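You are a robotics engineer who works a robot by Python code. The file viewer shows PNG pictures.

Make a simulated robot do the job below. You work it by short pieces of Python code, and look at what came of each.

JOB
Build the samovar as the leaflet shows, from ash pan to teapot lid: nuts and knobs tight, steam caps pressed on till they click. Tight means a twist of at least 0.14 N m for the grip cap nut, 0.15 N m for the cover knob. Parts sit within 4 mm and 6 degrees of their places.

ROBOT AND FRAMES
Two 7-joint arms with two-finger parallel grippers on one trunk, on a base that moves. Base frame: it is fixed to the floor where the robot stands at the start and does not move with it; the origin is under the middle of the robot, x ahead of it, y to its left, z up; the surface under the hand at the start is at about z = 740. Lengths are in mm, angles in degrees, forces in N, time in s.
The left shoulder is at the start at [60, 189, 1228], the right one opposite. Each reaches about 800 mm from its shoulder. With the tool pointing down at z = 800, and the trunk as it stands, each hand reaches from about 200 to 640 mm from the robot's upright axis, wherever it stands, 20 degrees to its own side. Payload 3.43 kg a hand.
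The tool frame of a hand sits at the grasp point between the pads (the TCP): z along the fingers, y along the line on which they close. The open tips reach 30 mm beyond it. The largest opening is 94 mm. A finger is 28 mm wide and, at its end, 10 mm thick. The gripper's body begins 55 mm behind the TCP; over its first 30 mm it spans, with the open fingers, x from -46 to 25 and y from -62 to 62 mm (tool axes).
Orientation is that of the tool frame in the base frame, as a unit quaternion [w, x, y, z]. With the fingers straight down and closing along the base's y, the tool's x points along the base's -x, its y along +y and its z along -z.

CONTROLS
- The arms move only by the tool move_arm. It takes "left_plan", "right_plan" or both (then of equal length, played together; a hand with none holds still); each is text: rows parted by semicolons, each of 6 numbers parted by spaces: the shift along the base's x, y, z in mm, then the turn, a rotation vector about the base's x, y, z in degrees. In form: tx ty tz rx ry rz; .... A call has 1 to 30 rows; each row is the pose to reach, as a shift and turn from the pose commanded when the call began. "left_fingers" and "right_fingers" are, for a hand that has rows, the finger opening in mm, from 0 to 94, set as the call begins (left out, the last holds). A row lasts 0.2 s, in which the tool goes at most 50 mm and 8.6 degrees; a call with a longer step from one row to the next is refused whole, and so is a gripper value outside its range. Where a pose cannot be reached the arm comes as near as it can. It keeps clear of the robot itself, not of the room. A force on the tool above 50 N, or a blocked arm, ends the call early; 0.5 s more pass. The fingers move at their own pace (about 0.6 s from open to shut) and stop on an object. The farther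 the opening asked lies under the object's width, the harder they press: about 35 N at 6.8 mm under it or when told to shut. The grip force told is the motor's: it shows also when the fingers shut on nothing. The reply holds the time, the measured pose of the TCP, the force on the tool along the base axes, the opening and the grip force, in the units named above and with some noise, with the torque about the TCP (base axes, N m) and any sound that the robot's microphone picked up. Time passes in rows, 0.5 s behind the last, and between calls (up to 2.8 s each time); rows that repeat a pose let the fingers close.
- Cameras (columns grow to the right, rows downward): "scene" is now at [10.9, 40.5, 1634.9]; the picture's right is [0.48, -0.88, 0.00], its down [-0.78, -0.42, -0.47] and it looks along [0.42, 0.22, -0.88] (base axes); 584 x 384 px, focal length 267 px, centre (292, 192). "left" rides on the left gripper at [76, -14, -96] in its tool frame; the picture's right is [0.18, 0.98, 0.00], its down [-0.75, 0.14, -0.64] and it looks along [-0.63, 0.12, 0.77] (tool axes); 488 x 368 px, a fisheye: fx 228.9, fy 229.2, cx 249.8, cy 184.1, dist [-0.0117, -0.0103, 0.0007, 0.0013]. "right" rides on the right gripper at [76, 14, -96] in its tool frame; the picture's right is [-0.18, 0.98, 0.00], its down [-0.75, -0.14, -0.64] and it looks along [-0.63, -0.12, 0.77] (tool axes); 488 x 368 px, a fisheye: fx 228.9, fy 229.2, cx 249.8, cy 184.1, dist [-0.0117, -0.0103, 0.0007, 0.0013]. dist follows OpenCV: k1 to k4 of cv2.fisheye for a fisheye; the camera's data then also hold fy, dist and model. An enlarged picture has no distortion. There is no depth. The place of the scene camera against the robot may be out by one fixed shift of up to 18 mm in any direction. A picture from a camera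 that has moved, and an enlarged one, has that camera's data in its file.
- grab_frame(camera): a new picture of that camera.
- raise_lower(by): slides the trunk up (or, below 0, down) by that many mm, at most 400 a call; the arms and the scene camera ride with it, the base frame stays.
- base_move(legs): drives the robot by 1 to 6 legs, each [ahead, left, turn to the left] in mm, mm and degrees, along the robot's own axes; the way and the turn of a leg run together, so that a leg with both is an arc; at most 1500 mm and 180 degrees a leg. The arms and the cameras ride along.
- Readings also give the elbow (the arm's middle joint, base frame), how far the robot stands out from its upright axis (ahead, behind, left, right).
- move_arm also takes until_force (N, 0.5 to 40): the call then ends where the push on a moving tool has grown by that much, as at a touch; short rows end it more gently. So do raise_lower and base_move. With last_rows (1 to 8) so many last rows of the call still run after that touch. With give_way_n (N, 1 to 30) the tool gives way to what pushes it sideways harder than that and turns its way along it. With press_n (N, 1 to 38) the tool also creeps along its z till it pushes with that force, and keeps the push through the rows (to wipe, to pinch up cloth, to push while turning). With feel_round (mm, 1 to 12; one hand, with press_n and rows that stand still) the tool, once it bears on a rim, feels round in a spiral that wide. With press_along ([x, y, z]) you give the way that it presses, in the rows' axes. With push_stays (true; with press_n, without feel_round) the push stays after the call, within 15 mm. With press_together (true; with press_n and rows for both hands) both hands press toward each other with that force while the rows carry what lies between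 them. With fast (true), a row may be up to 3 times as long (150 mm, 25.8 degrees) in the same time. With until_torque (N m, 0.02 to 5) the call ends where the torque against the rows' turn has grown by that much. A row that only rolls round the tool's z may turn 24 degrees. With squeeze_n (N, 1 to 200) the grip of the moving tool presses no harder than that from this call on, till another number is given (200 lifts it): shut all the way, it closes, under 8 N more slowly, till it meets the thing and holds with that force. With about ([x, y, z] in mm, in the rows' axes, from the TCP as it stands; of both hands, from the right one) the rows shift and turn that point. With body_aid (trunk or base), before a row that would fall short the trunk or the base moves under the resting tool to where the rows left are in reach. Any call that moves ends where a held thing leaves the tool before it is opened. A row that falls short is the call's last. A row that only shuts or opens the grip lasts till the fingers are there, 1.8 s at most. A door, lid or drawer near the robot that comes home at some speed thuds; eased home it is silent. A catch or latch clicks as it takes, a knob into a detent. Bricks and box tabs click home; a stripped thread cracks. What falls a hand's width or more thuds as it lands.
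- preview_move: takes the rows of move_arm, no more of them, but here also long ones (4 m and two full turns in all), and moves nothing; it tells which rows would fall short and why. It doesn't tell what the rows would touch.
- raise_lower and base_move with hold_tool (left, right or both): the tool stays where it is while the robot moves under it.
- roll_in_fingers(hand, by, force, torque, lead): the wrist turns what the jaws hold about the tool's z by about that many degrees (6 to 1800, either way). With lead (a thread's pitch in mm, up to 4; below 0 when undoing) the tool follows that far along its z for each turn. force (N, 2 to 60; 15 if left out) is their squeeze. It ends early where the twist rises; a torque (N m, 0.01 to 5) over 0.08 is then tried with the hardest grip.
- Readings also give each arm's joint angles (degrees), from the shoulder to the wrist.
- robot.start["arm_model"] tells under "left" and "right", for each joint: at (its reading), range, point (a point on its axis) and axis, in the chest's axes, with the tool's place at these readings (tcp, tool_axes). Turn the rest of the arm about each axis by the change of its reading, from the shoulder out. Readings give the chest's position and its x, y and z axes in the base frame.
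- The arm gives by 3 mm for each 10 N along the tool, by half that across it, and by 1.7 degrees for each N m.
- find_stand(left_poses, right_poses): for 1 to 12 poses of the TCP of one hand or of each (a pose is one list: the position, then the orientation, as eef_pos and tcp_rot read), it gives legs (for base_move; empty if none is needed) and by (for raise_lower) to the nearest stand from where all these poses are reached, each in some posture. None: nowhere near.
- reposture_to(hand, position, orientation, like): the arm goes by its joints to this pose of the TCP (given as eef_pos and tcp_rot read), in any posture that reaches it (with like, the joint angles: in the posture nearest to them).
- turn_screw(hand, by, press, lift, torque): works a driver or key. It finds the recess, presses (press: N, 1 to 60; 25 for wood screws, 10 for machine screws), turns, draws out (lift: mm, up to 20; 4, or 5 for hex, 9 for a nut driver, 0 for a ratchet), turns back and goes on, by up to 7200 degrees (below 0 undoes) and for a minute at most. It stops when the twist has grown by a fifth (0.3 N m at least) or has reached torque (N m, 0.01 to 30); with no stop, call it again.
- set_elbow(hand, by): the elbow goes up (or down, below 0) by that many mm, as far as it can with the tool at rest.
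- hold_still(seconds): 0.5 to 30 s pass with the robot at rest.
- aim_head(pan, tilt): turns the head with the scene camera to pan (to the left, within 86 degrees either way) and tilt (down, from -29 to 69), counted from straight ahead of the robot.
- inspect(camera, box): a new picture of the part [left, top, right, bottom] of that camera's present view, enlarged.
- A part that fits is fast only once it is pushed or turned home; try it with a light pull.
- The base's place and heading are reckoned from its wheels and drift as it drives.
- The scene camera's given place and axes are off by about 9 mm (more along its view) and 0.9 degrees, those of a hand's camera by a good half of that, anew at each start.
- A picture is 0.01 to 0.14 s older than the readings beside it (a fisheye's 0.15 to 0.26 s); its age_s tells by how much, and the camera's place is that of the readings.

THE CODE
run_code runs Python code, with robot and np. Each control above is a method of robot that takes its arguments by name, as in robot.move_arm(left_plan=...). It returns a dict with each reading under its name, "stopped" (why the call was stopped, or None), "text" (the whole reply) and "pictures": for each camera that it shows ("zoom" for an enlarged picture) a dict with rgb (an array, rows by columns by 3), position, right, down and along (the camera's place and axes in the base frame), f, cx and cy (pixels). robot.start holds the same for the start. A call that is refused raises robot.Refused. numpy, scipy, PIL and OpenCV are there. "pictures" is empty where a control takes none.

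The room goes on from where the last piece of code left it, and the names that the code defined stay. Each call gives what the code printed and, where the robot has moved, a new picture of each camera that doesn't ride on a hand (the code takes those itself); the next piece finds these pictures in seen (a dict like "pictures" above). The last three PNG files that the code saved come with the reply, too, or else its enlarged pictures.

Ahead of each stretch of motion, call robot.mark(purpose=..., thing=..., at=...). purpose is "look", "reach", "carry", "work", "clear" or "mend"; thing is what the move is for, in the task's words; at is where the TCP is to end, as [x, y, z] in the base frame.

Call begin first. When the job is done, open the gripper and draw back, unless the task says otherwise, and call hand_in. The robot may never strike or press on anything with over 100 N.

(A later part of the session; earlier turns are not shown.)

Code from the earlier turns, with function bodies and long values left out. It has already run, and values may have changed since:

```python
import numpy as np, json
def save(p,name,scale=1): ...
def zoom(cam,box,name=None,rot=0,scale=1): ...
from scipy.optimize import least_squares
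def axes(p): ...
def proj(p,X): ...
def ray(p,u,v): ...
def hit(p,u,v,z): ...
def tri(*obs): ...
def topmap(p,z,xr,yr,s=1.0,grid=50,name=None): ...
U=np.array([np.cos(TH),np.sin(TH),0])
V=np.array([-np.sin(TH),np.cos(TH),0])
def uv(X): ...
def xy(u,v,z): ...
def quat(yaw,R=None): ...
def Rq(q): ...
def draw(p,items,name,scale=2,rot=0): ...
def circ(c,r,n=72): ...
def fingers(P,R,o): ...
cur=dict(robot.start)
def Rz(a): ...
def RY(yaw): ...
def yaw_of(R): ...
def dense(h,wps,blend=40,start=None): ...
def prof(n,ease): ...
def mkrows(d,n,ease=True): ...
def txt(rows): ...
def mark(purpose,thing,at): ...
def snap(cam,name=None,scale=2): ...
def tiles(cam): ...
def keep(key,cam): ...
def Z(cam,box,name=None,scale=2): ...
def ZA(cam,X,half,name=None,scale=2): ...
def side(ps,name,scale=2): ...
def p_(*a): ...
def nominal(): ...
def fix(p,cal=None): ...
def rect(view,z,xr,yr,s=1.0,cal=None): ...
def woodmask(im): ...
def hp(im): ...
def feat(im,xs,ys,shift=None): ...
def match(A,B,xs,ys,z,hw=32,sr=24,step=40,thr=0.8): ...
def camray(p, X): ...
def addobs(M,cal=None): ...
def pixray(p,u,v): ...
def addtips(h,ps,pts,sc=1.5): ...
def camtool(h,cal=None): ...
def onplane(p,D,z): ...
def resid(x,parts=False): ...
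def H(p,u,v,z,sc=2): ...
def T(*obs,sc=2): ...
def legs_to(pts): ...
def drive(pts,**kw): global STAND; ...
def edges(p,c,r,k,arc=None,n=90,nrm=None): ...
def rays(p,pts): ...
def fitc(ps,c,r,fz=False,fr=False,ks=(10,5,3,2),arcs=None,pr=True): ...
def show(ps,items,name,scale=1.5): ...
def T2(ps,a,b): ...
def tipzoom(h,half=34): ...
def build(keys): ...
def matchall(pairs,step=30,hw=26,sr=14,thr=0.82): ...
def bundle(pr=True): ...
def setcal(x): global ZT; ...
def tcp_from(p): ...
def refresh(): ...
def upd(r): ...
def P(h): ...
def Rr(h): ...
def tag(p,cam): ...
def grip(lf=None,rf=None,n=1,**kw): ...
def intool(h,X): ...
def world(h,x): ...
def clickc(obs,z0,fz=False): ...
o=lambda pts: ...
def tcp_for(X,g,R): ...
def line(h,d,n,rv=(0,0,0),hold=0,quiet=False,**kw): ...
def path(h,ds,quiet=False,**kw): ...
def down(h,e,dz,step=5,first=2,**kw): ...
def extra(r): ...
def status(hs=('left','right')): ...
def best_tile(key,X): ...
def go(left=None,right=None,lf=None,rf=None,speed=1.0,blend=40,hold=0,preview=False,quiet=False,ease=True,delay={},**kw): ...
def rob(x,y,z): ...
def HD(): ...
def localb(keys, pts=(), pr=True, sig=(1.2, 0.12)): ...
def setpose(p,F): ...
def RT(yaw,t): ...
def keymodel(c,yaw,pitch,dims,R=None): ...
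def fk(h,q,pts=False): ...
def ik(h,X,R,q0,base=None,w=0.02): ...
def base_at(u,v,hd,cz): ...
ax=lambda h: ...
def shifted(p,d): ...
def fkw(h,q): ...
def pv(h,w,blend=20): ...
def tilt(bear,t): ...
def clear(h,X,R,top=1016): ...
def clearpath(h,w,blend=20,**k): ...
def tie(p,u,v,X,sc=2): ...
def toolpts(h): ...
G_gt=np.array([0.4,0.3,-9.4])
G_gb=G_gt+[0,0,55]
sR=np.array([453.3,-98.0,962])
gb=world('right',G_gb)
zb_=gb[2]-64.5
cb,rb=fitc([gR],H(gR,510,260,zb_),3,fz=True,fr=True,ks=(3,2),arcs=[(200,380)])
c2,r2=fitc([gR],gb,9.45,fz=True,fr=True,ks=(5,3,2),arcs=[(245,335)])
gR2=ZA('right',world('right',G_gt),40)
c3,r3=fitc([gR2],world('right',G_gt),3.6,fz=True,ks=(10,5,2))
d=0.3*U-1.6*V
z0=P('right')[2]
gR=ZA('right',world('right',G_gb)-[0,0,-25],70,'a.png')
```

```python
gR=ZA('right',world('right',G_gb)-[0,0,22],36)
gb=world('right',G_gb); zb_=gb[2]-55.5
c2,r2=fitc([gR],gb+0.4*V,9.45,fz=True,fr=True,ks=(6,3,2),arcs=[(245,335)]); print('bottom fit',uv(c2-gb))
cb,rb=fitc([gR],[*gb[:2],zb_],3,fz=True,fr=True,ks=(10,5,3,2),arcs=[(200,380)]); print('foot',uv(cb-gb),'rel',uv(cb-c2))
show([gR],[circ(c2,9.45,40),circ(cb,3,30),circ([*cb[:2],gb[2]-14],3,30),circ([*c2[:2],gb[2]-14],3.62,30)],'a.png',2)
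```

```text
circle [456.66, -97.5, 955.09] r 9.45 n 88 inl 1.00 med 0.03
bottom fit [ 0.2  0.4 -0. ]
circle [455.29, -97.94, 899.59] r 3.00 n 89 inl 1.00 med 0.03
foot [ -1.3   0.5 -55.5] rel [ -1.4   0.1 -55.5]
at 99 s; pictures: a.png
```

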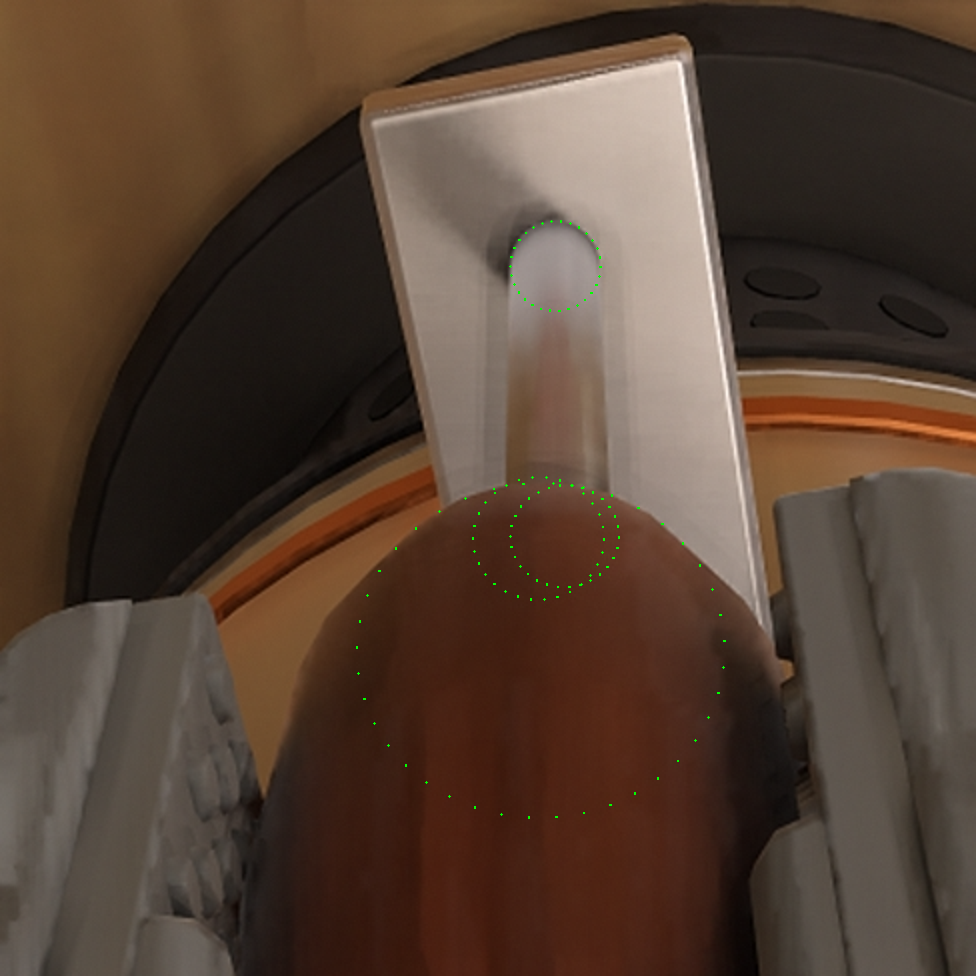

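```python
d=-1.3*U; z0=P('right')[2]
path('right',[d+[0,0,0.6]]+[d+[0,0,-5*i] for i in range(1,13)],until_force=6,give_way_n=2.5)
print('went',z0-P('right')[2],world('right',G_gb))
gR=ZA('right',world('right',G_gb)-[0,0,-25],70,'a.png')
```

```text
>> stopped in row 13 (right hand): the force on the tool changed by as much as was asked; the commanded pose now lies on the row's line, as far along as the tool got
right [455.5 -97.7 946. ] eef [454.1 -99.7 946.2] uv [ 385.7 -261.2  946. ] yaw 112.4 z [0.001, -0.0, -1.0] F [0.0, -0.1, 0.0] T [0.02, -0.01, 0.01] open 23.8 g 34.9 j [-16, 48, 18, 79, 0, 35, -74] elz 1354.4
t 102.2 base [-37.2, -236.4, 22.3] chest z 1214.5
went 54.69414991400913 [455.4 -98.2 900.4]
at 102 s; pictures: scene, a.png
```

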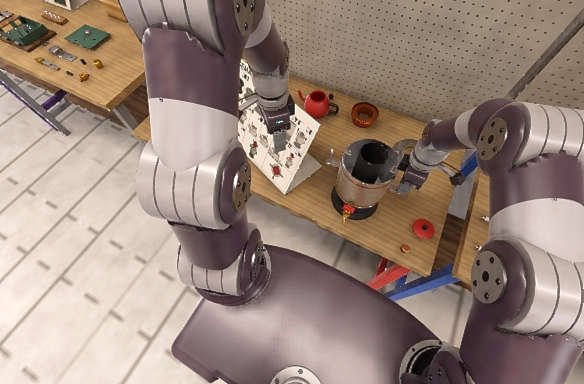

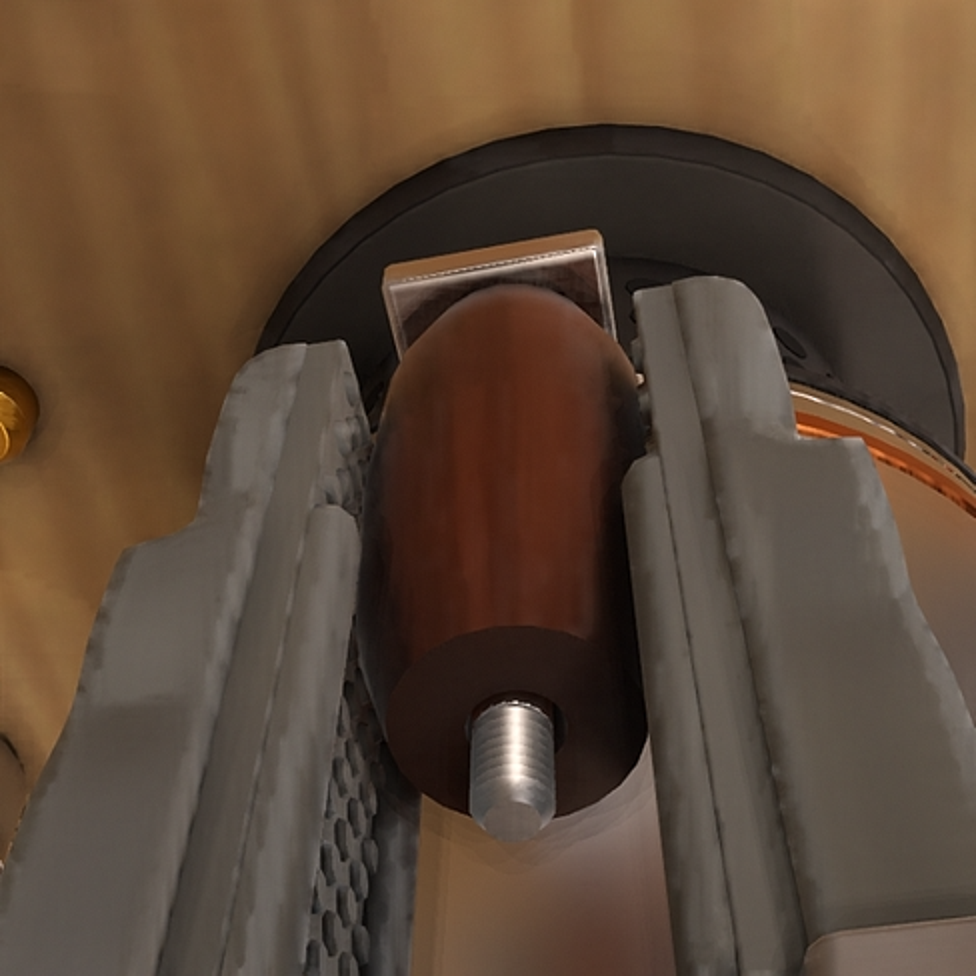

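```python
mark('clear','grip',rob(490,-170,1100))
grip(rf=40)
pr=P('right')
go(right=[pr+[0,0,90],rob(490,-170,1100)],left=[(rob(340,170,1100),-20)],blend=25,rf=40,lf=44)
sS=ZA('scene',[405,10,930],44,'a.png')
```

```text
right [455.4 -97.5 945.9] eef [454.1 -99.4 946.2] uv [ 385.7 -261.   945.9] yaw 112.4 z [0.001, -0.001, -1.0] F [-0.6, 0.2, 0.3] T [-0.03, 0.0, -0.01] open 39.7 g 0.0 j [-16, 48, 18, 78, 0, 35, -74] elz 1354.4
t 102.8 base [-37.2, -236.4, 22.3] chest z 1214.6
left [ 214.1   49.2 1102.3] eef [ 214.8   49.3 1102.5] uv [ 216.9  -34.6 1102.3] yaw -20.1 z [0.0, -0.001, -1.0] F [-0.5, -0.2, 0.4] T [-0.01, -0.02, -0.02] open 43.9 g 0.0 j [-4, 5, 15, 126, 0, 34, -38] elz 1509.0
right [ 479.7 -207.3 1099.5] eef [ 480.2 -208.3 1101.4] uv [ 367.1 -371.9 1099.5] yaw 112.5 z [-0.0, 0.002, -1.0] F [-0.7, 0.2, 0.2] T [-0.01, -0.02, 0.02] open 39.7 g 0.0 j [-3, 26, 14, 90, 0, 49, -88] elz 1455.0
t 105.0 base [-37.2, -236.4, 22.2] chest z 1214.8
at 105 s; pictures: scene, a.png
```

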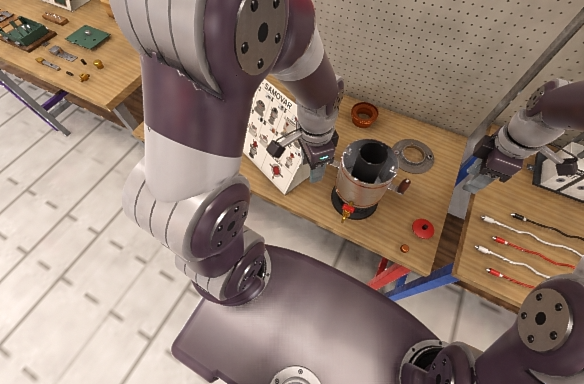

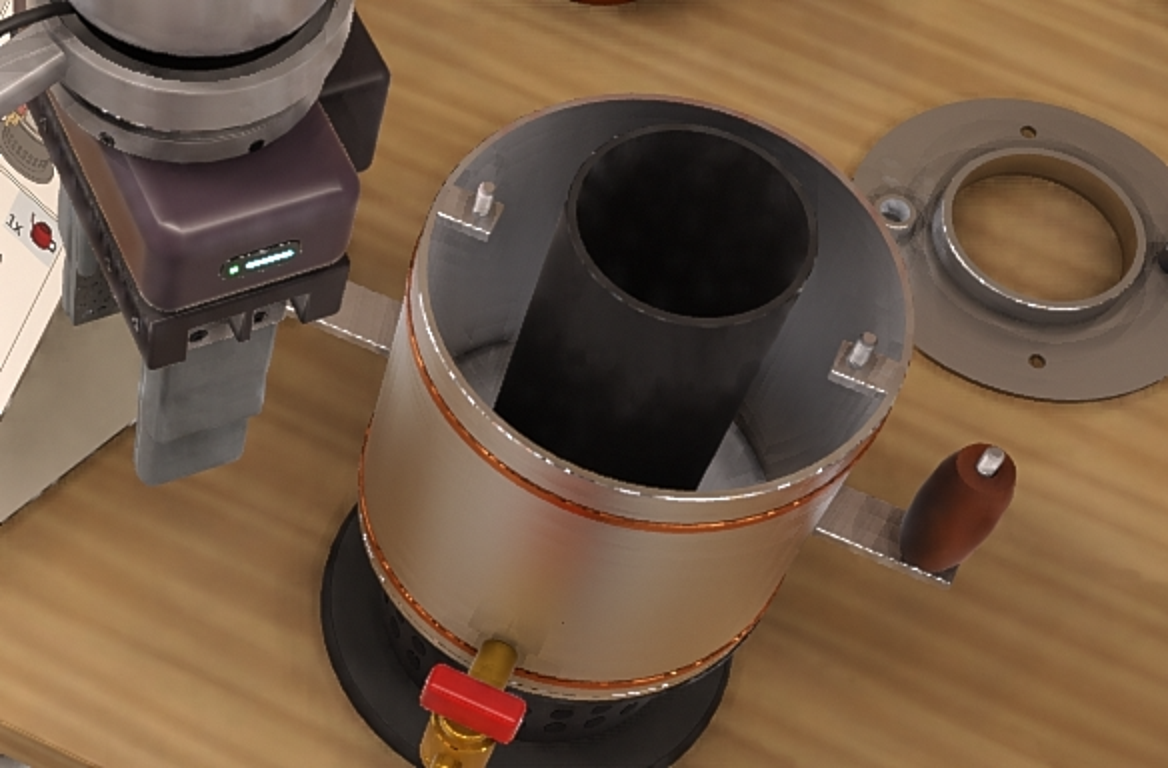

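```python
mark('reach','grip and cap nut',xy(320,700,1100))
drive([(105,380,52)])
gB0=np.array([64,674,796]); nB0=np.array([492,692,757])
gL=ZA('left',gB0,50); nR=ZA('right',nB0,50); side([gL,nR],'a.png',1.5)
```

```text
[[376.9, 511.4, 29.8]]
left [  23.2  769.7 1102. ] eef [  23.6  769.9 1102.1] uv [ 309.8  705.  1102. ] yaw 9.8 z [0.0, -0.0, -1.0] F [0.8, 0.6, -1.0] T [0.01, 0.02, 0.0] open 43.9 g 0.1 j [-4, 5, 15, 126, 0, 34, -38] elz 1510.7
right [ 382.8  679.5 1101.1] eef [ 380.7  679.3 1100.1] uv [ 609.5  486.7 1101.1] yaw 142.3 z [-0.0, 0.001, -1.0] F [-0.3, -0.6, 0.5] T [0.01, 0.01, -0.02] open 39.7 g 0.1 j [-3, 26, 14, 90, 0, 49, -88] elz 1456.6
t 108.7 base [-51.3, 399.1, 52.1] chest z 1215.2
base uv [101.9 389.3  52.1]
at 109 s; pictures: scene, a.png
```

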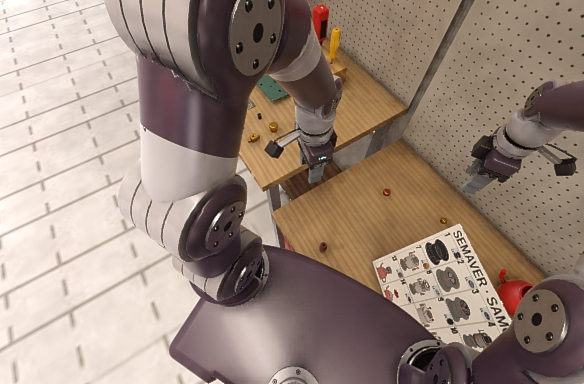

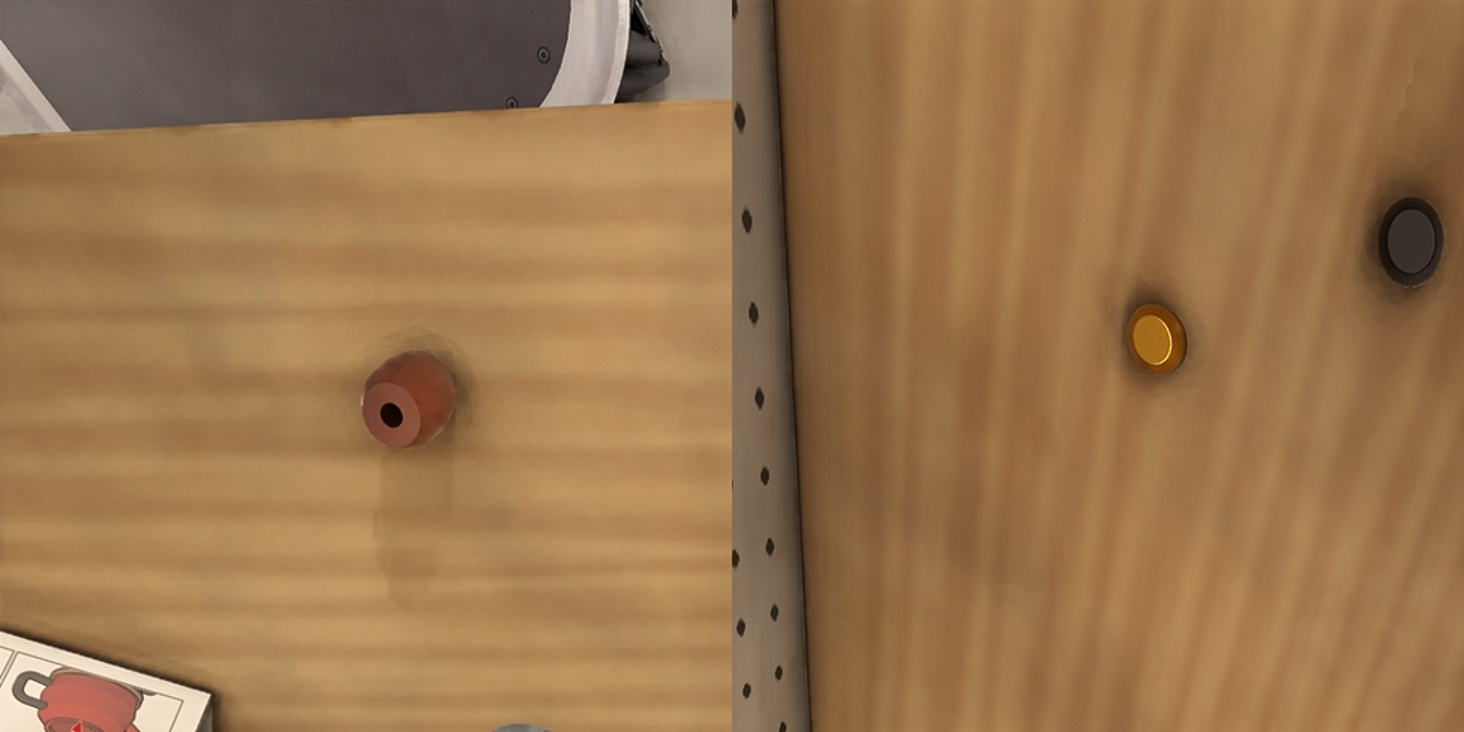

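```python
gB=H(gL,391,415,796,1.5); nB=H(nR,1152-732,340,758,1.5); print(gB,nB)
Lw=[(gB+[-8,18,160],0),gB+[0,0,90],gB+[0,0,56]]; Rw_=[(nB+[-15,0,270],135),nB+[0,0,130],nB+[0,0,62]]
print(clearpath('left',Lw,25),clearpath('right',Rw_,25))
if 'every row' in go(left=Lw+[gB+[0,0,-8]],right=Rw_+[nB+[0,0,14]],preview=True,blend=25):
    mark('reach','grip and cap nut',nB+[0,0,15])
    go(left=Lw,right=Rw_,blend=25)
    gL=ZA('left',gB-[0,0,15],50); nR=ZA('right',nB-[0,0,6],26); side([gL,nR],'a.png',1.5)
```

```text
[ 59.  663.9 796. ] [494.6 691.9 758. ]
[589. 153. 539.] [513.  69. 489.]
10 every row is in reach
left [ 61.4 665.8 853.4] eef [ 59.9 664.4 853.6] uv [306.3 594.4 853.4] yaw 0.1 z [0.003, 0.001, -1.0] F [0.5, -0.3, 0.6] T [0.02, -0.04, -0.03] open 43.9 g 0.1 j [-28, 39, 41, 111, 1, -11, -25] elz 1331.4
right [496.  691.8 818.4] eef [495.3 692.8 818.5] uv [719.  455.6 818.4] yaw 135.0 z [0.001, -0.003, -1.0] F [-0.2, -0.8, 0.8] T [0.0, -0.01, -0.01] open 39.7 g 0.1 j [7, 78, 12, 51, 0, 39, -90] elz 1216.1
t 111.6 base [-51.3, 399.0, 52.1] chest z 1214.5
at 112 s; pictures: scene, a.png
```

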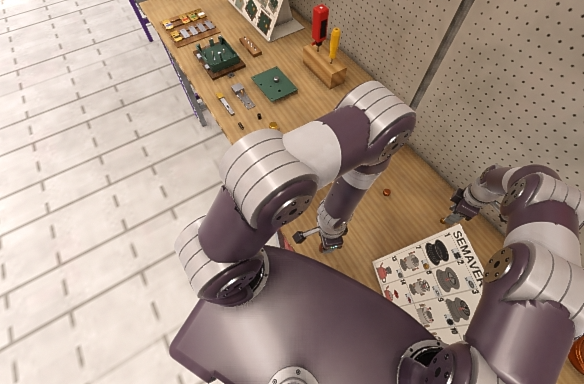

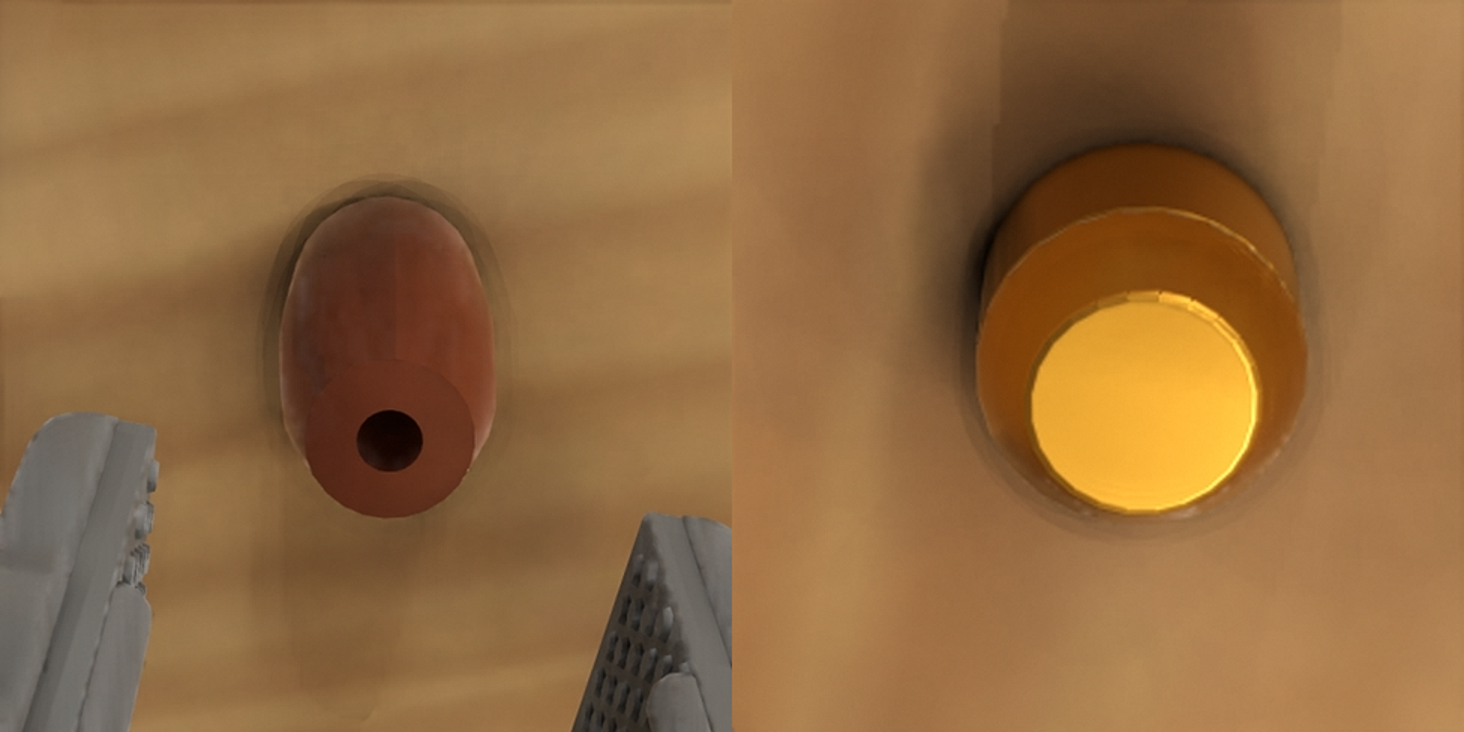

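```python
ch,rh=fitc([gL],H(gL,390,441,796,1.5),3.62,fz=True,ks=(4,2))
def stack(p,circles,z0,sc=1.5,off=0,tie_r=(),z_idx=0):
    # coaxial upright circles; the first lies at z0; tie_r: pairs with equal radius
    D=[rays(p,[((u-off)/sc,v/sc) for u,v in c]) for c in circles]; n=len(D)
    def res(x):
        o=[]
        for i,(O,d) in enumerate(D):
            X=O+d*((x[2+2*i]-O[2])/d[:,2])[:,None]; o.append(np.hypot(X[:,0]-x[0],X[:,1]-x[1])-x[3+2*i])
        return np.r_[np.concatenate(o),(x[2+2*z_idx]-z0)*10,[(x[3+2*a]-x[3+2*b])*10 for a,b in tie_r]]
    O,d=D[-1]; X=O+d*((z0+12-O[2])/d[:,2])[:,None]; c=X.mean(0)
    s=least_squares(res,np.r_[c[:2],np.ravel([[z0+6*i,9] for i in range(n)])]); print('stack',np.round(s.x,2).tolist(),'err',np.abs(s.fun).max().round(2)); return s.x
xs_=stack(nR,[[(1140,142),(1040,178),(1240,174),(1000,225),(1280,222)],[(977,360),(1307,362),(1150,207),(1040,243),(1260,255),(1020,467),(1260,472)],[(1031,405),(1259,398),(1145,296),(1145,512)]],741,off=732,tie_r=[(0,1)])
print(intool('left',ch),intool('right',[xs_[0],xs_[1],741]))
```

```text
circle [57.99, 666.68, 796.0] r 3.61 n 90 inl 1.00 med 0.00
stack [493.58, 693.78, 741.0, 9.91, 751.44, 9.91, 756.59, 6.75] err 0.17
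[ 3.6  0.8 57.4] [-3.3  0.1 77.4]
at 112 s; pictures: none, as the robot has not moved
```

```python
go(left=[[*ch[:2],825],[*ch[:2],788]],right=[[xs_[0],xs_[1],800],[xs_[0],xs_[1],773]],speed=0.5,blend=8)
nR=ZA('right',[xs_[0],xs_[1],748],45); gL=ZA('left',world('left',[0,0,15]),60); side([gL,nR],'a.png',1.5)
```

```text
left [ 56.6 664.8 786.4] eef [ 58.1 666.8 786.8] uv [301.5 595.2 786.4] yaw -0.0 z [-0.001, 0.001, -1.0] F [0.0, -0.3, 0.2] T [0.0, -0.03, 0.02] open 43.9 g 0.0 j [-27, 52, 44, 100, 1, -15, -25] elz 1261.7
right [492.6 696.5 774.2] eef [491.8 693.9 775.3] uv [717.6 461.2 774.2] yaw 135.1 z [0.0, -0.004, -1.0] F [0.3, -0.1, -0.4] T [-0.02, 0.0, 0.0] open 39.7 g 0.2 j [6, 87, 10, 44, 0, 39, -89] elz 1170.2
t 113.5 base [-51.3, 399.0, 52.1] chest z 1214.5
at 114 s; pictures: scene, a.png
```

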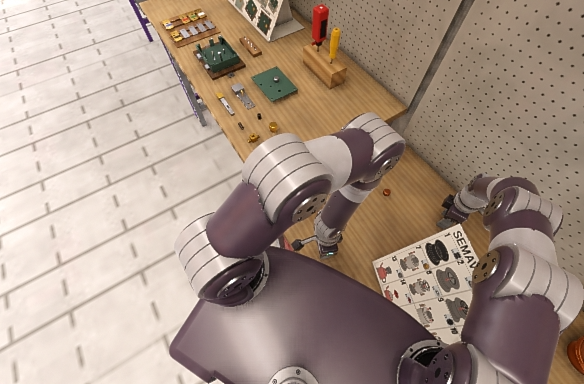

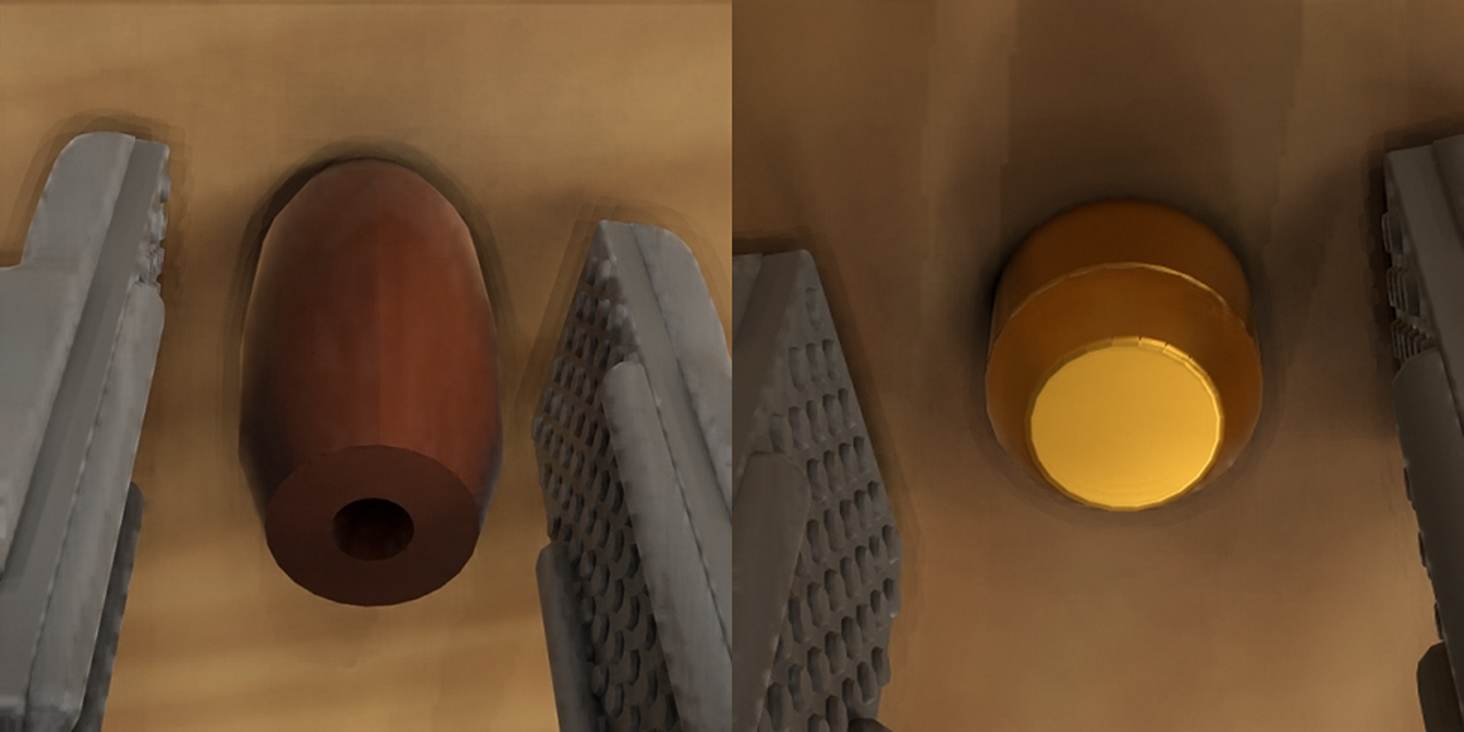

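```python
def sized(p,pts,r,z0,sc=1.5,off=0):
    O,d=rays(p,[((u-off)/sc,v/sc) for u,v in pts])
    def res(x):
        X=O+d*((x[2]-O[2])/d[:,2])[:,None]; return np.hypot(X[:,0]-x[0],X[:,1]-x[1])-r
    X=O+d*((z0-O[2])/d[:,2])[:,None]; return least_squares(res,X.mean(0)).x
c=sized(nR,[(986,385),(1263,380),(1130,264),(1040,292),(1215,290),(1010,452),(1240,452)],9.91,751.4,off=732)
c,_=fitc([nR],c,9.91,fr=True,ks=(2,2)); print(intool('right',c))
c,_=fitc([nR],H(nR,1126-732,425,756.6,1.5),6.75,fz=True,ks=(4,2)); print(intool('right',c))
ch,rh=fitc([gL],H(gL,372,528,796,1.5),3.62,fz=True,ks=(4,2)); print(intool('left',ch))
```

```text
circle [494.27, 693.9, 752.45] r 9.91 n 84 inl 1.00 med 0.07
[ 3.   0.5 21.7]
circle [494.01, 694.08, 756.6] r 6.79 n 82 inl 1.00 med 0.05
[ 2.7  0.6 17.6]
circle [56.2, 665.36, 796.0] r 3.57 n 90 inl 1.00 med 0.03
[ 0.4  0.5 -9.6]
at 114 s; pictures: none, as the robot has not moved
```

```python
d=Rr('right').apply([3.0,0.5,0.3]); line('right',d,1,quiet=True)
grip(0,0)
nR=ZA('right',world('right',[0,0,24]),40); gL=ZA('left',world('left',[0,0,15]),60)
def nutfit(p,h,g=(0,0,21.7)):
    c,_=fitc([p],world(h,np.array(g)-[0,0,5.2]),6.78,fz=True,ks=(30,16,8,4,2),pr=False)
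    c,r=fitc([p],c,6.78,fr=True,ks=(2,2),pr=False); print('nut top',np.round(intool(h,c),2))
    c2,r=fitc([p],c-[0,0,5.2],9.91,fz=True,ks=(3,2),pr=False); print('shoulder',np.round(intool(h,c2),2),round(r,2)); return c,c2
c,c2=nutfit(nR,'right')
ch,rh=fitc([gL],world('left',[0.4,0,-9.6]),3.62,fz=True,ks=(10,4,2)); print(intool('left',ch))
show([gL,nR],[circ(ch,3.62,30),circ(ch-[0,0,55],9.45,30),circ(c,6.78,30),circ(c2,9.91,30),circ(c2-[0,0,10.4],9.91,30)],'a.png')
```

```text
left [ 56.5 664.8 786.3] eef [ 57.9 666.8 786.6] uv [301.4 595.2 786.3] yaw -0.0 z [-0.002, 0.0, -1.0] F [0.4, -0.1, 0.3] T [0.05, -0.03, -0.03] open 24.4 g 35.0 j [-27, 52, 43, 100, 1, -15, -25] elz 1261.7
right [493.6 692.6 774.6] eef [493.3 693.3 774.2] uv [717.2 457.3 774.6] yaw 135.0 z [-0.001, -0.001, -1.0] F [0.2, 1.2, -0.2] T [-0.01, 0.02, 0.01] open 19.0 g 34.7 j [7, 87, 10, 44, 0, 39, -90] elz 1166.1
t 115.1 base [-51.3, 399.0, 52.1] chest z 1214.5
nut top [-2.  -0.  19.4]
shoulder [-1.9  0.  24.6] 10.02
circle [56.05, 664.49, 795.92] r 3.56 n 90 inl 1.00 med 0.03
[ 0.4 -0.3 -9.6]
at 115 s; pictures: scene, a.png
```

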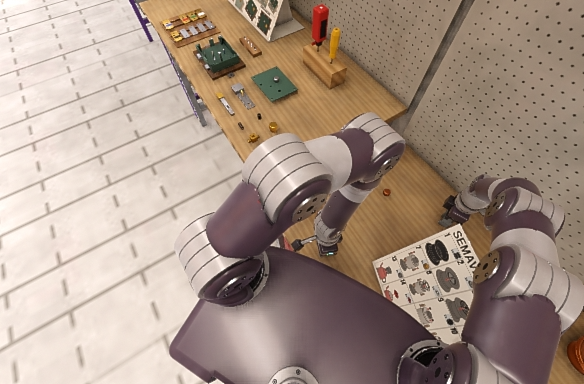

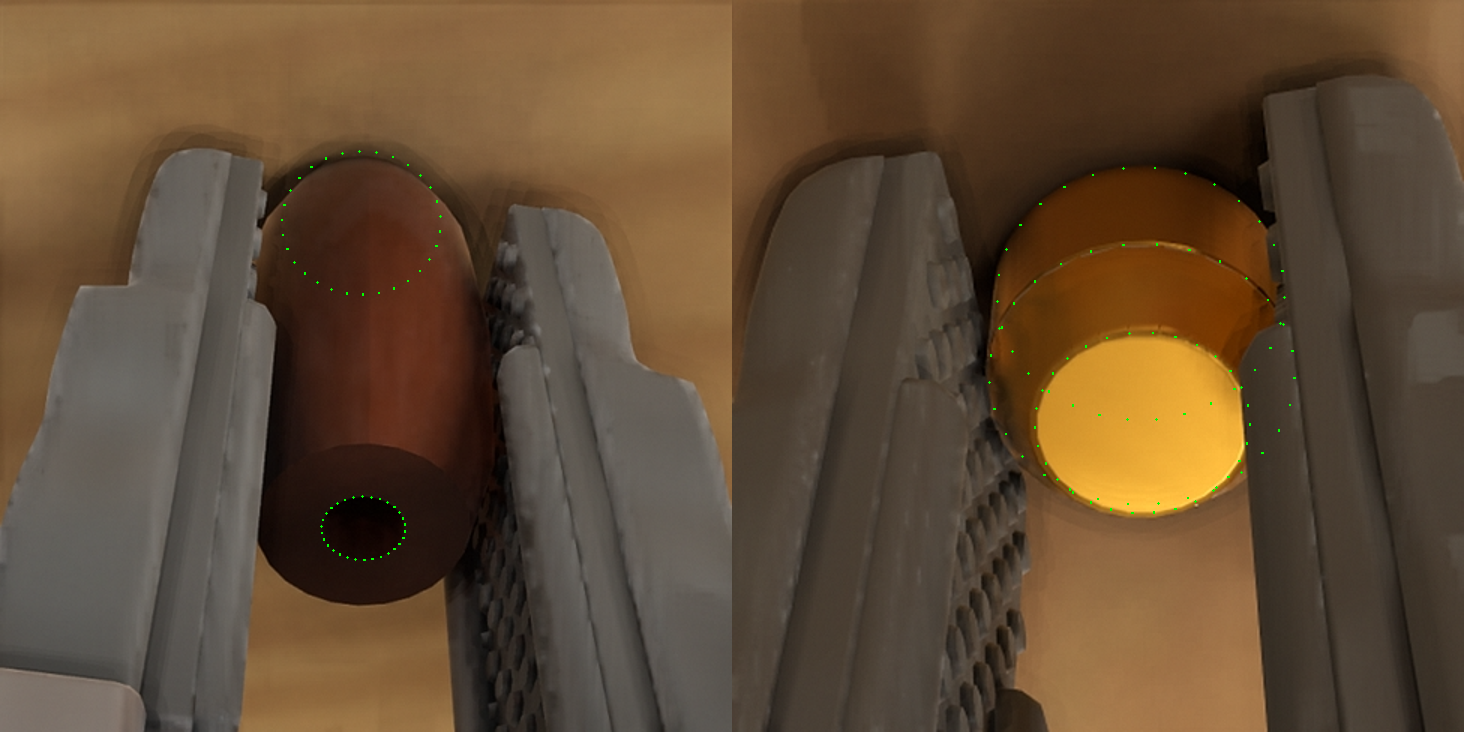

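```python
G_gtL=np.array([0.3,-0.3,-9.4]); G_gbL=G_gtL+[-0.3,0,55]; G_nut=np.array([-0.9,0,33.4])
pl,pr=P('left'),P('right')
Lw=[pl+[0,0,80],(rob(330,170,1110),-25)]; Rw_=[pr+[0,0,120],(pr+[-20,0,270],138),(rob(440,-190,1100),142)]
print(clearpath('left',Lw,25),clearpath('right',Rw_,25))
mark('carry','grip and cap nut',xy(420,45,1110))
go(left=Lw,right=Rw_,blend=25)
drive([(75,180,22),(90,-125,22)])
sS=ZA('scene',[405,10,960],52,'a.png')
```

```text
[591. 133. 540.] [475.  49. 454.]
left [  13.7  767.2 1109.8] eef [  13.8  765.3 1110.5] uv [ 300.1  706.2 1109.8] yaw -24.7 z [0.002, -0.0, -1.0] F [-0.2, 0.4, -1.0] T [-0.02, -0.02, 0.03] open 24.4 g 34.9 j [-3, 2, 15, 128, 0, 35, -74] elz 1516.5
right [ 368.4  628.9 1099. ] eef [ 368.4  628.8 1098.3] uv [ 577.2  445.1 1099. ] yaw 141.8 z [0.001, -0.002, -1.0] F [0.0, -0.2, -1.9] T [0.02, 0.01, 0.0] open 19.0 g 34.7 j [0, 16, 20, 99, 0, 44, -90] elz 1475.3
t 117.6 base [-51.2, 399.0, 52.1] chest z 1215.4
[[-81.3, -197.2, -30.1], [15.0, -305.0, 0.0]]
left [ 368.2  200.5 1109.6] eef [ 369.7  201.6 1108.5] uv [ 416.5   48.  1109.6] yaw -55.3 z [0.002, -0.004, -1.0] F [0.3, -0.3, -0.4] T [-0.01, 0.0, 0.02] open 24.4 g 34.7 j [-3, 2, 15, 128, 0, 35, -74] elz 1517.1
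right [ 605.5  -96.6 1100.3] eef [ 604.3  -96.9 1099.2] uv [ 525.2 -316.3 1100.3] yaw 111.1 z [0.001, -0.006, -1.0] F [-0.1, -0.3, -0.7] T [-0.02, -0.04, -0.01] open 19.0 g 34.9 j [0, 16, 20, 99, 0, 44, -90] elz 1475.5
t 121.3 base [124.2, -82.6, 21.6] chest z 1213.9
base uv [  84.2 -123.1   21.6]
at 121 s; pictures: scene, a.png
```

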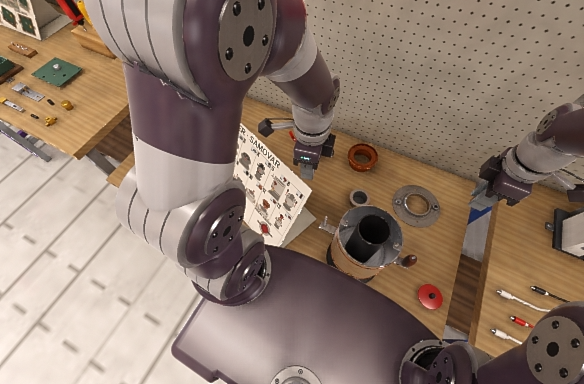

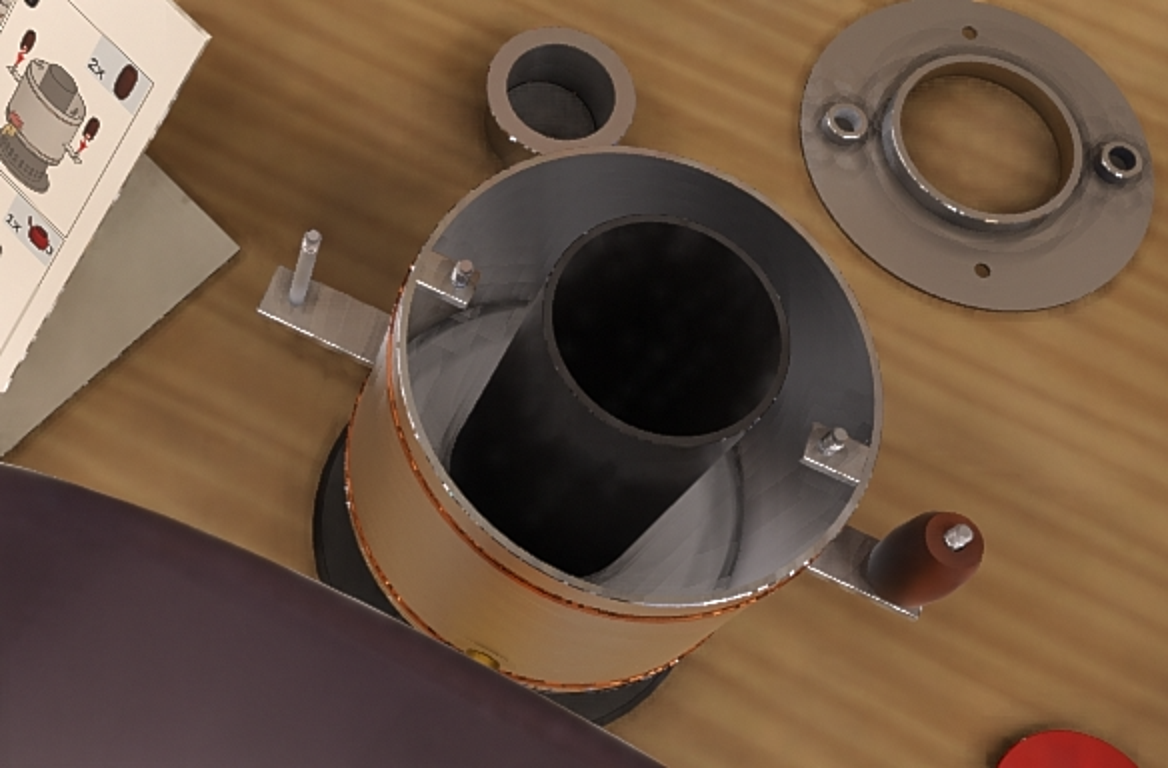

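```python
sL=H(sS,312,235,964.5); sR=H(sS,962,535,964.5); cL=H(sS,464,265,994.5); cR=H(sS,839,435,994.5)
PED=np.array([*((sL+sR)/2)[:2],829]); BY=np.degrees(np.arctan2(*(sL-sR)[1::-1])); print(sL,sR,np.linalg.norm(sL-sR)/2,PED,BY,(cL+cR)/2,np.linalg.norm(cL-cR)/2)
Rg=RY(-67.7); hv=tcp_for(sL+[0,0,28],G_gbL,Rg)
w=[(hv+[0,8,62],Rg),hv+[0,0,25],hv]; print(clearpath('left',w+[hv-[0,0,92]],15))
if 'every row' in go(left=w+[hv-[0,0,92]],preview=True,blend=15):
    mark('carry','grip',hv-[0,0,92])
    go(left=w,blend=15,speed=0.8)
    gL=ZA('left',sL+[0,0,5],44); gS=ZA('scene',sL+[0,0,10],14)
    gb=world('left',G_gbL); it=[circ(gb,9.45,30),circ(sL,3,30),circ(sL-[0,0,64],3,30)]
    show([gL],it,'a.png',2); show([gS],it,'b.png',2)
```

```text
[361.1 117.7 964.5] [449.7 -95.7 964.5] 115.5519302643925 [405.4  11.  829. ] 112.5499015200151 [406.   11.3 994.5] 63.86271989453022
[ 0. 33.  0.]
7 every row is in reach
left [ 364.   116.3 1040.8] eef [ 364.9  116.  1039.7] uv [ 381.1  -28.5 1040.8] yaw -67.6 z [0.001, 0.003, -1.0] F [-0.9, 0.1, -0.3] T [-0.03, -0.01, -0.03] open 24.4 g 35.2 j [-21, 7, 24, 130, -1, 19, -67] elz 1492.3
t 122.7 base [124.2, -82.5, 21.6] chest z 1214.6
at 123 s; pictures: scene, a.png, b.png
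```

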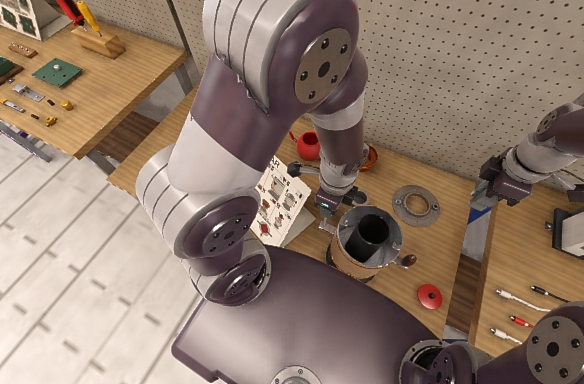

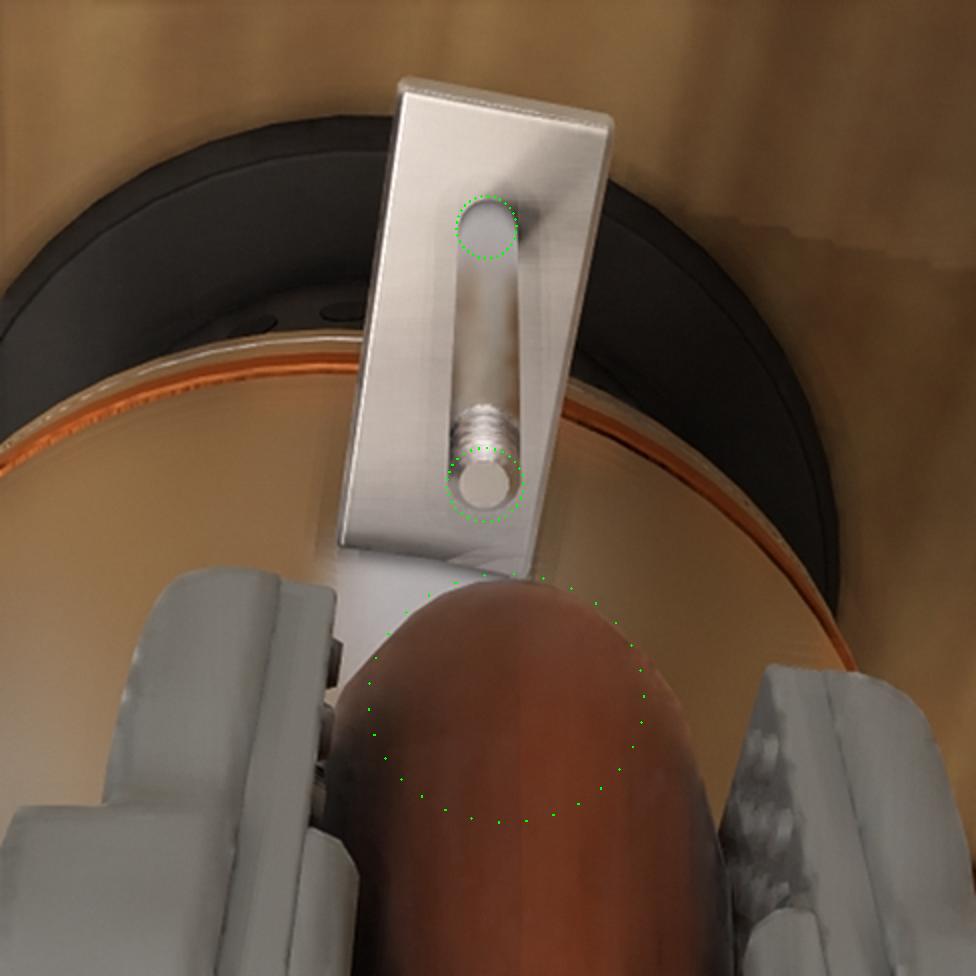

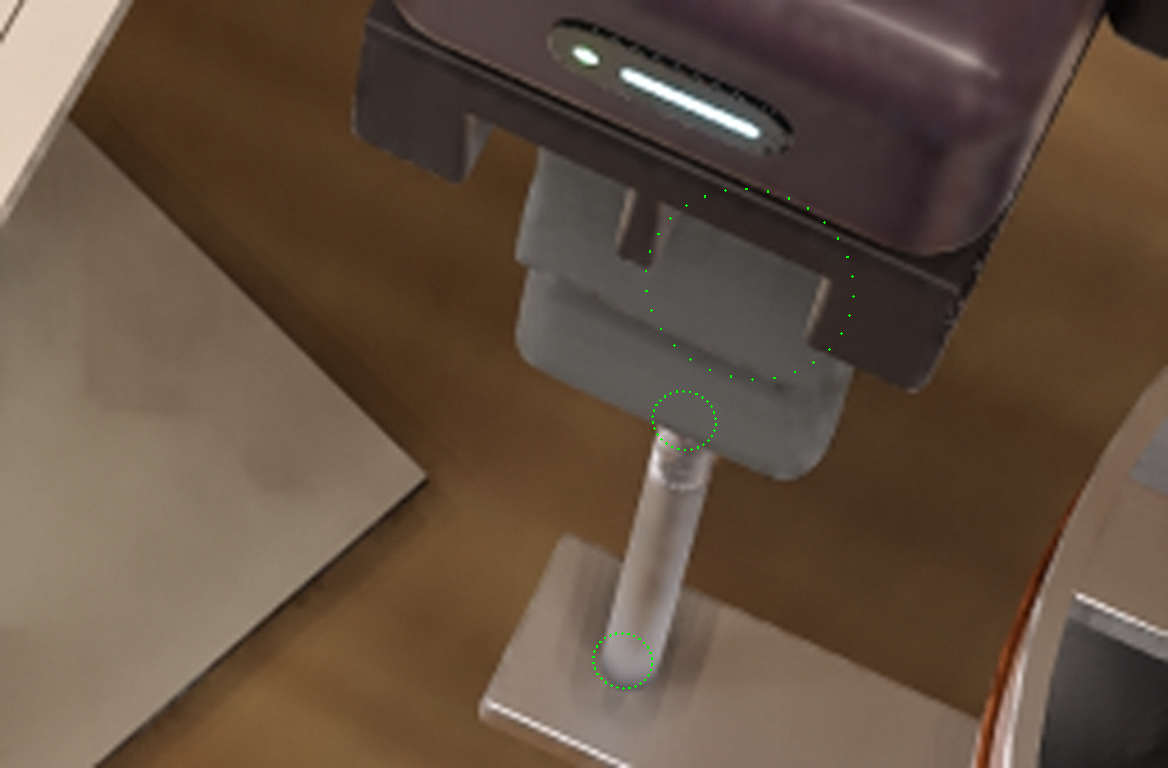

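```python
def gripoff(h,Ggb,zfoot=900.4,name='a.png'):
    dz=(P(h)[2]-cur[h+'_eef_pos'][2])/2
    gb=world(h,Ggb); p=ZA(h,gb-[0,0,22],38); cy=yaw_of(Rr(h))+180
    c2,_=fitc([p],gb,9.45,fz=True,fr=True,ks=(10,6,3,2),arcs=[(cy-45,cy+45)],pr=False)
    cb,_=fitc([p],[*gb[:2],zfoot+dz],3,fz=True,fr=True,ks=(25,12,5,3,2),arcs=[(cy-90,cy+90)],pr=False)
    show([p],[circ(c2,9.45,40),circ(cb,3,30),circ([*cb[:2],min(gb[2]-14,955)],3,30)],name,2)
    print('bottom in tool',np.round(intool(h,c2),2),'foot-bottom',np.round(cb-c2,2),'uv',np.round(uv(cb-c2),2)); return cb-c2
gb=world('left',G_gbL); c2,_=fitc([gL],gb,9.45,fz=True,fr=True,ks=(6,3,2),arcs=[(67,157)])
d=H(gL,484,483,965.1)-c2; print(d)
path('left',[[d[0]*0.7,d[1]*0.7,-13],[d[0],d[1],d[2]+3]])
e=gripoff('left',G_gbL)
```

```text
circle [363.99, 115.96, 995.23] r 9.45 n 88 inl 1.00 med 0.06
[ -3.2   2.1 -30.1]
left [ 359.2  118.9 1011.7] eef [ 360.8  118.4 1012.3] uv [ 377.6  -24.3 1011.7] yaw -67.7 z [0.0, 0.005, -1.0] F [0.4, 0.2, -0.6] T [0.02, -0.02, 0.02] open 24.4 g 35.2 j [-21, 11, 27, 130, -1, 12, -67] elz 1472.2
t 123.6 base [124.2, -82.5, 21.6] chest z 1214.6
bottom in tool [-0.4 -0.2 45.6] foot-bottom [  2.5  -1.3 -66. ] uv [  1.9  -2.2 -66. ]
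at 124 s; pictures: scene, a.png
```

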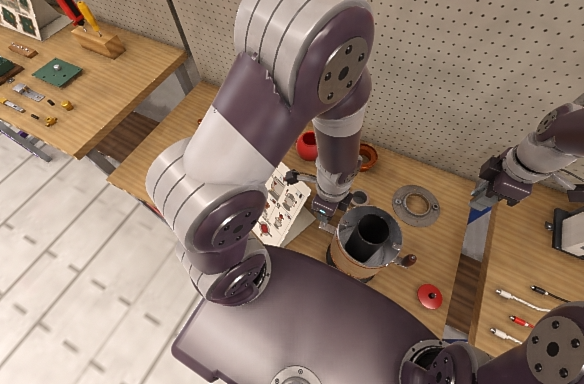

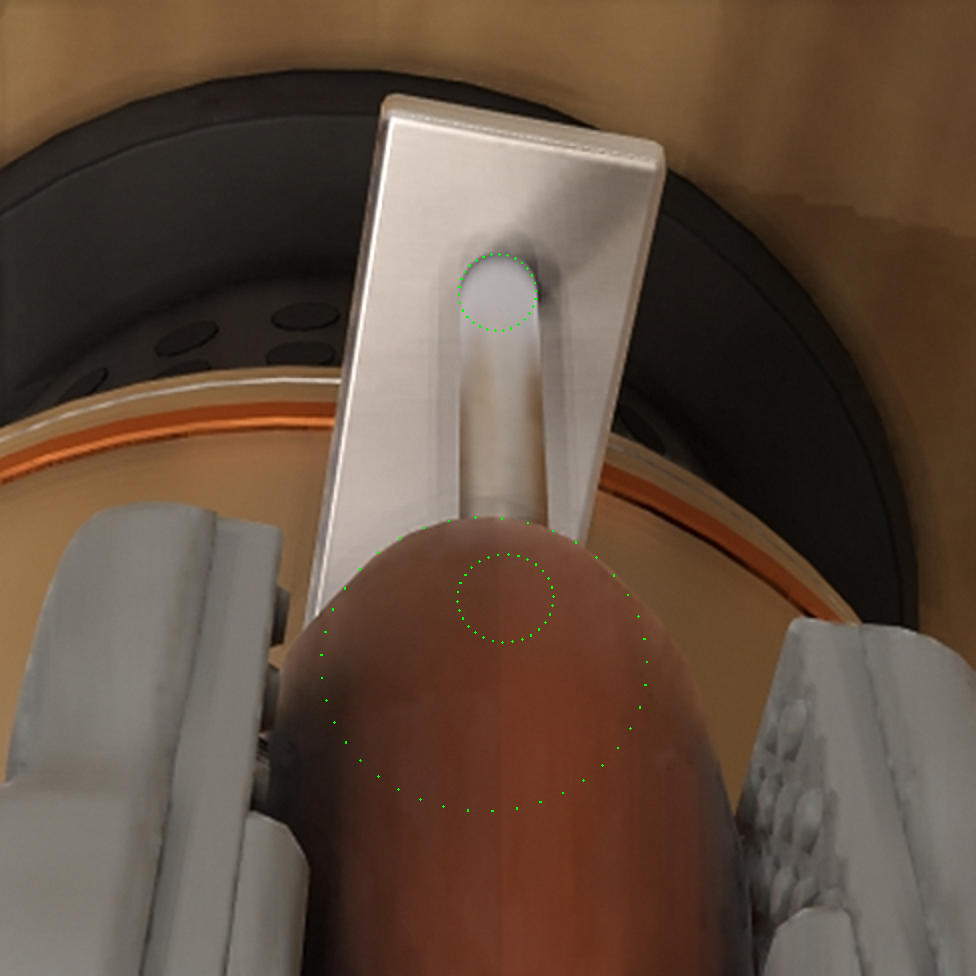

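```python
d=np.array([2.2,-1.2,0]); z0=P('left')[2]; mark('work','grip',P('left')-[0,0,66])
path('left',[d]+[d+[0,0,-5*i] for i in range(1,16)],until_force=5,give_way_n=2.5)
print('went',z0-P('left')[2],world('left',G_gbL))
if world('left',G_gbL)[2]>905: e=gripoff('left',G_gbL)
else: gL=ZA('left',world('left',G_gbL)-[0,0,-25],70,'a.png')
```

```text
>> stopped in row 16 (left hand): the force on the tool changed by as much as was asked; the commanded pose now lies on the row's line, as far along as the tool got
left [361.4 116.3 946.3] eef [362.6 118.  947.1] uv [378.7 -27.5 946.3] yaw -67.7 z [-0.0, 0.003, -1.0] F [-0.2, -0.3, 0.1] T [0.01, -0.01, 0.0] open 24.4 g 35.3 j [-21, 19, 38, 121, -8, 2, -60] elz 1422.9
t 127.2 base [124.2, -82.5, 21.6] chest z 1213.0
went 65.37632643440111 [361.2 116.4 900.7]
at 127 s; pictures: scene, a.png
```

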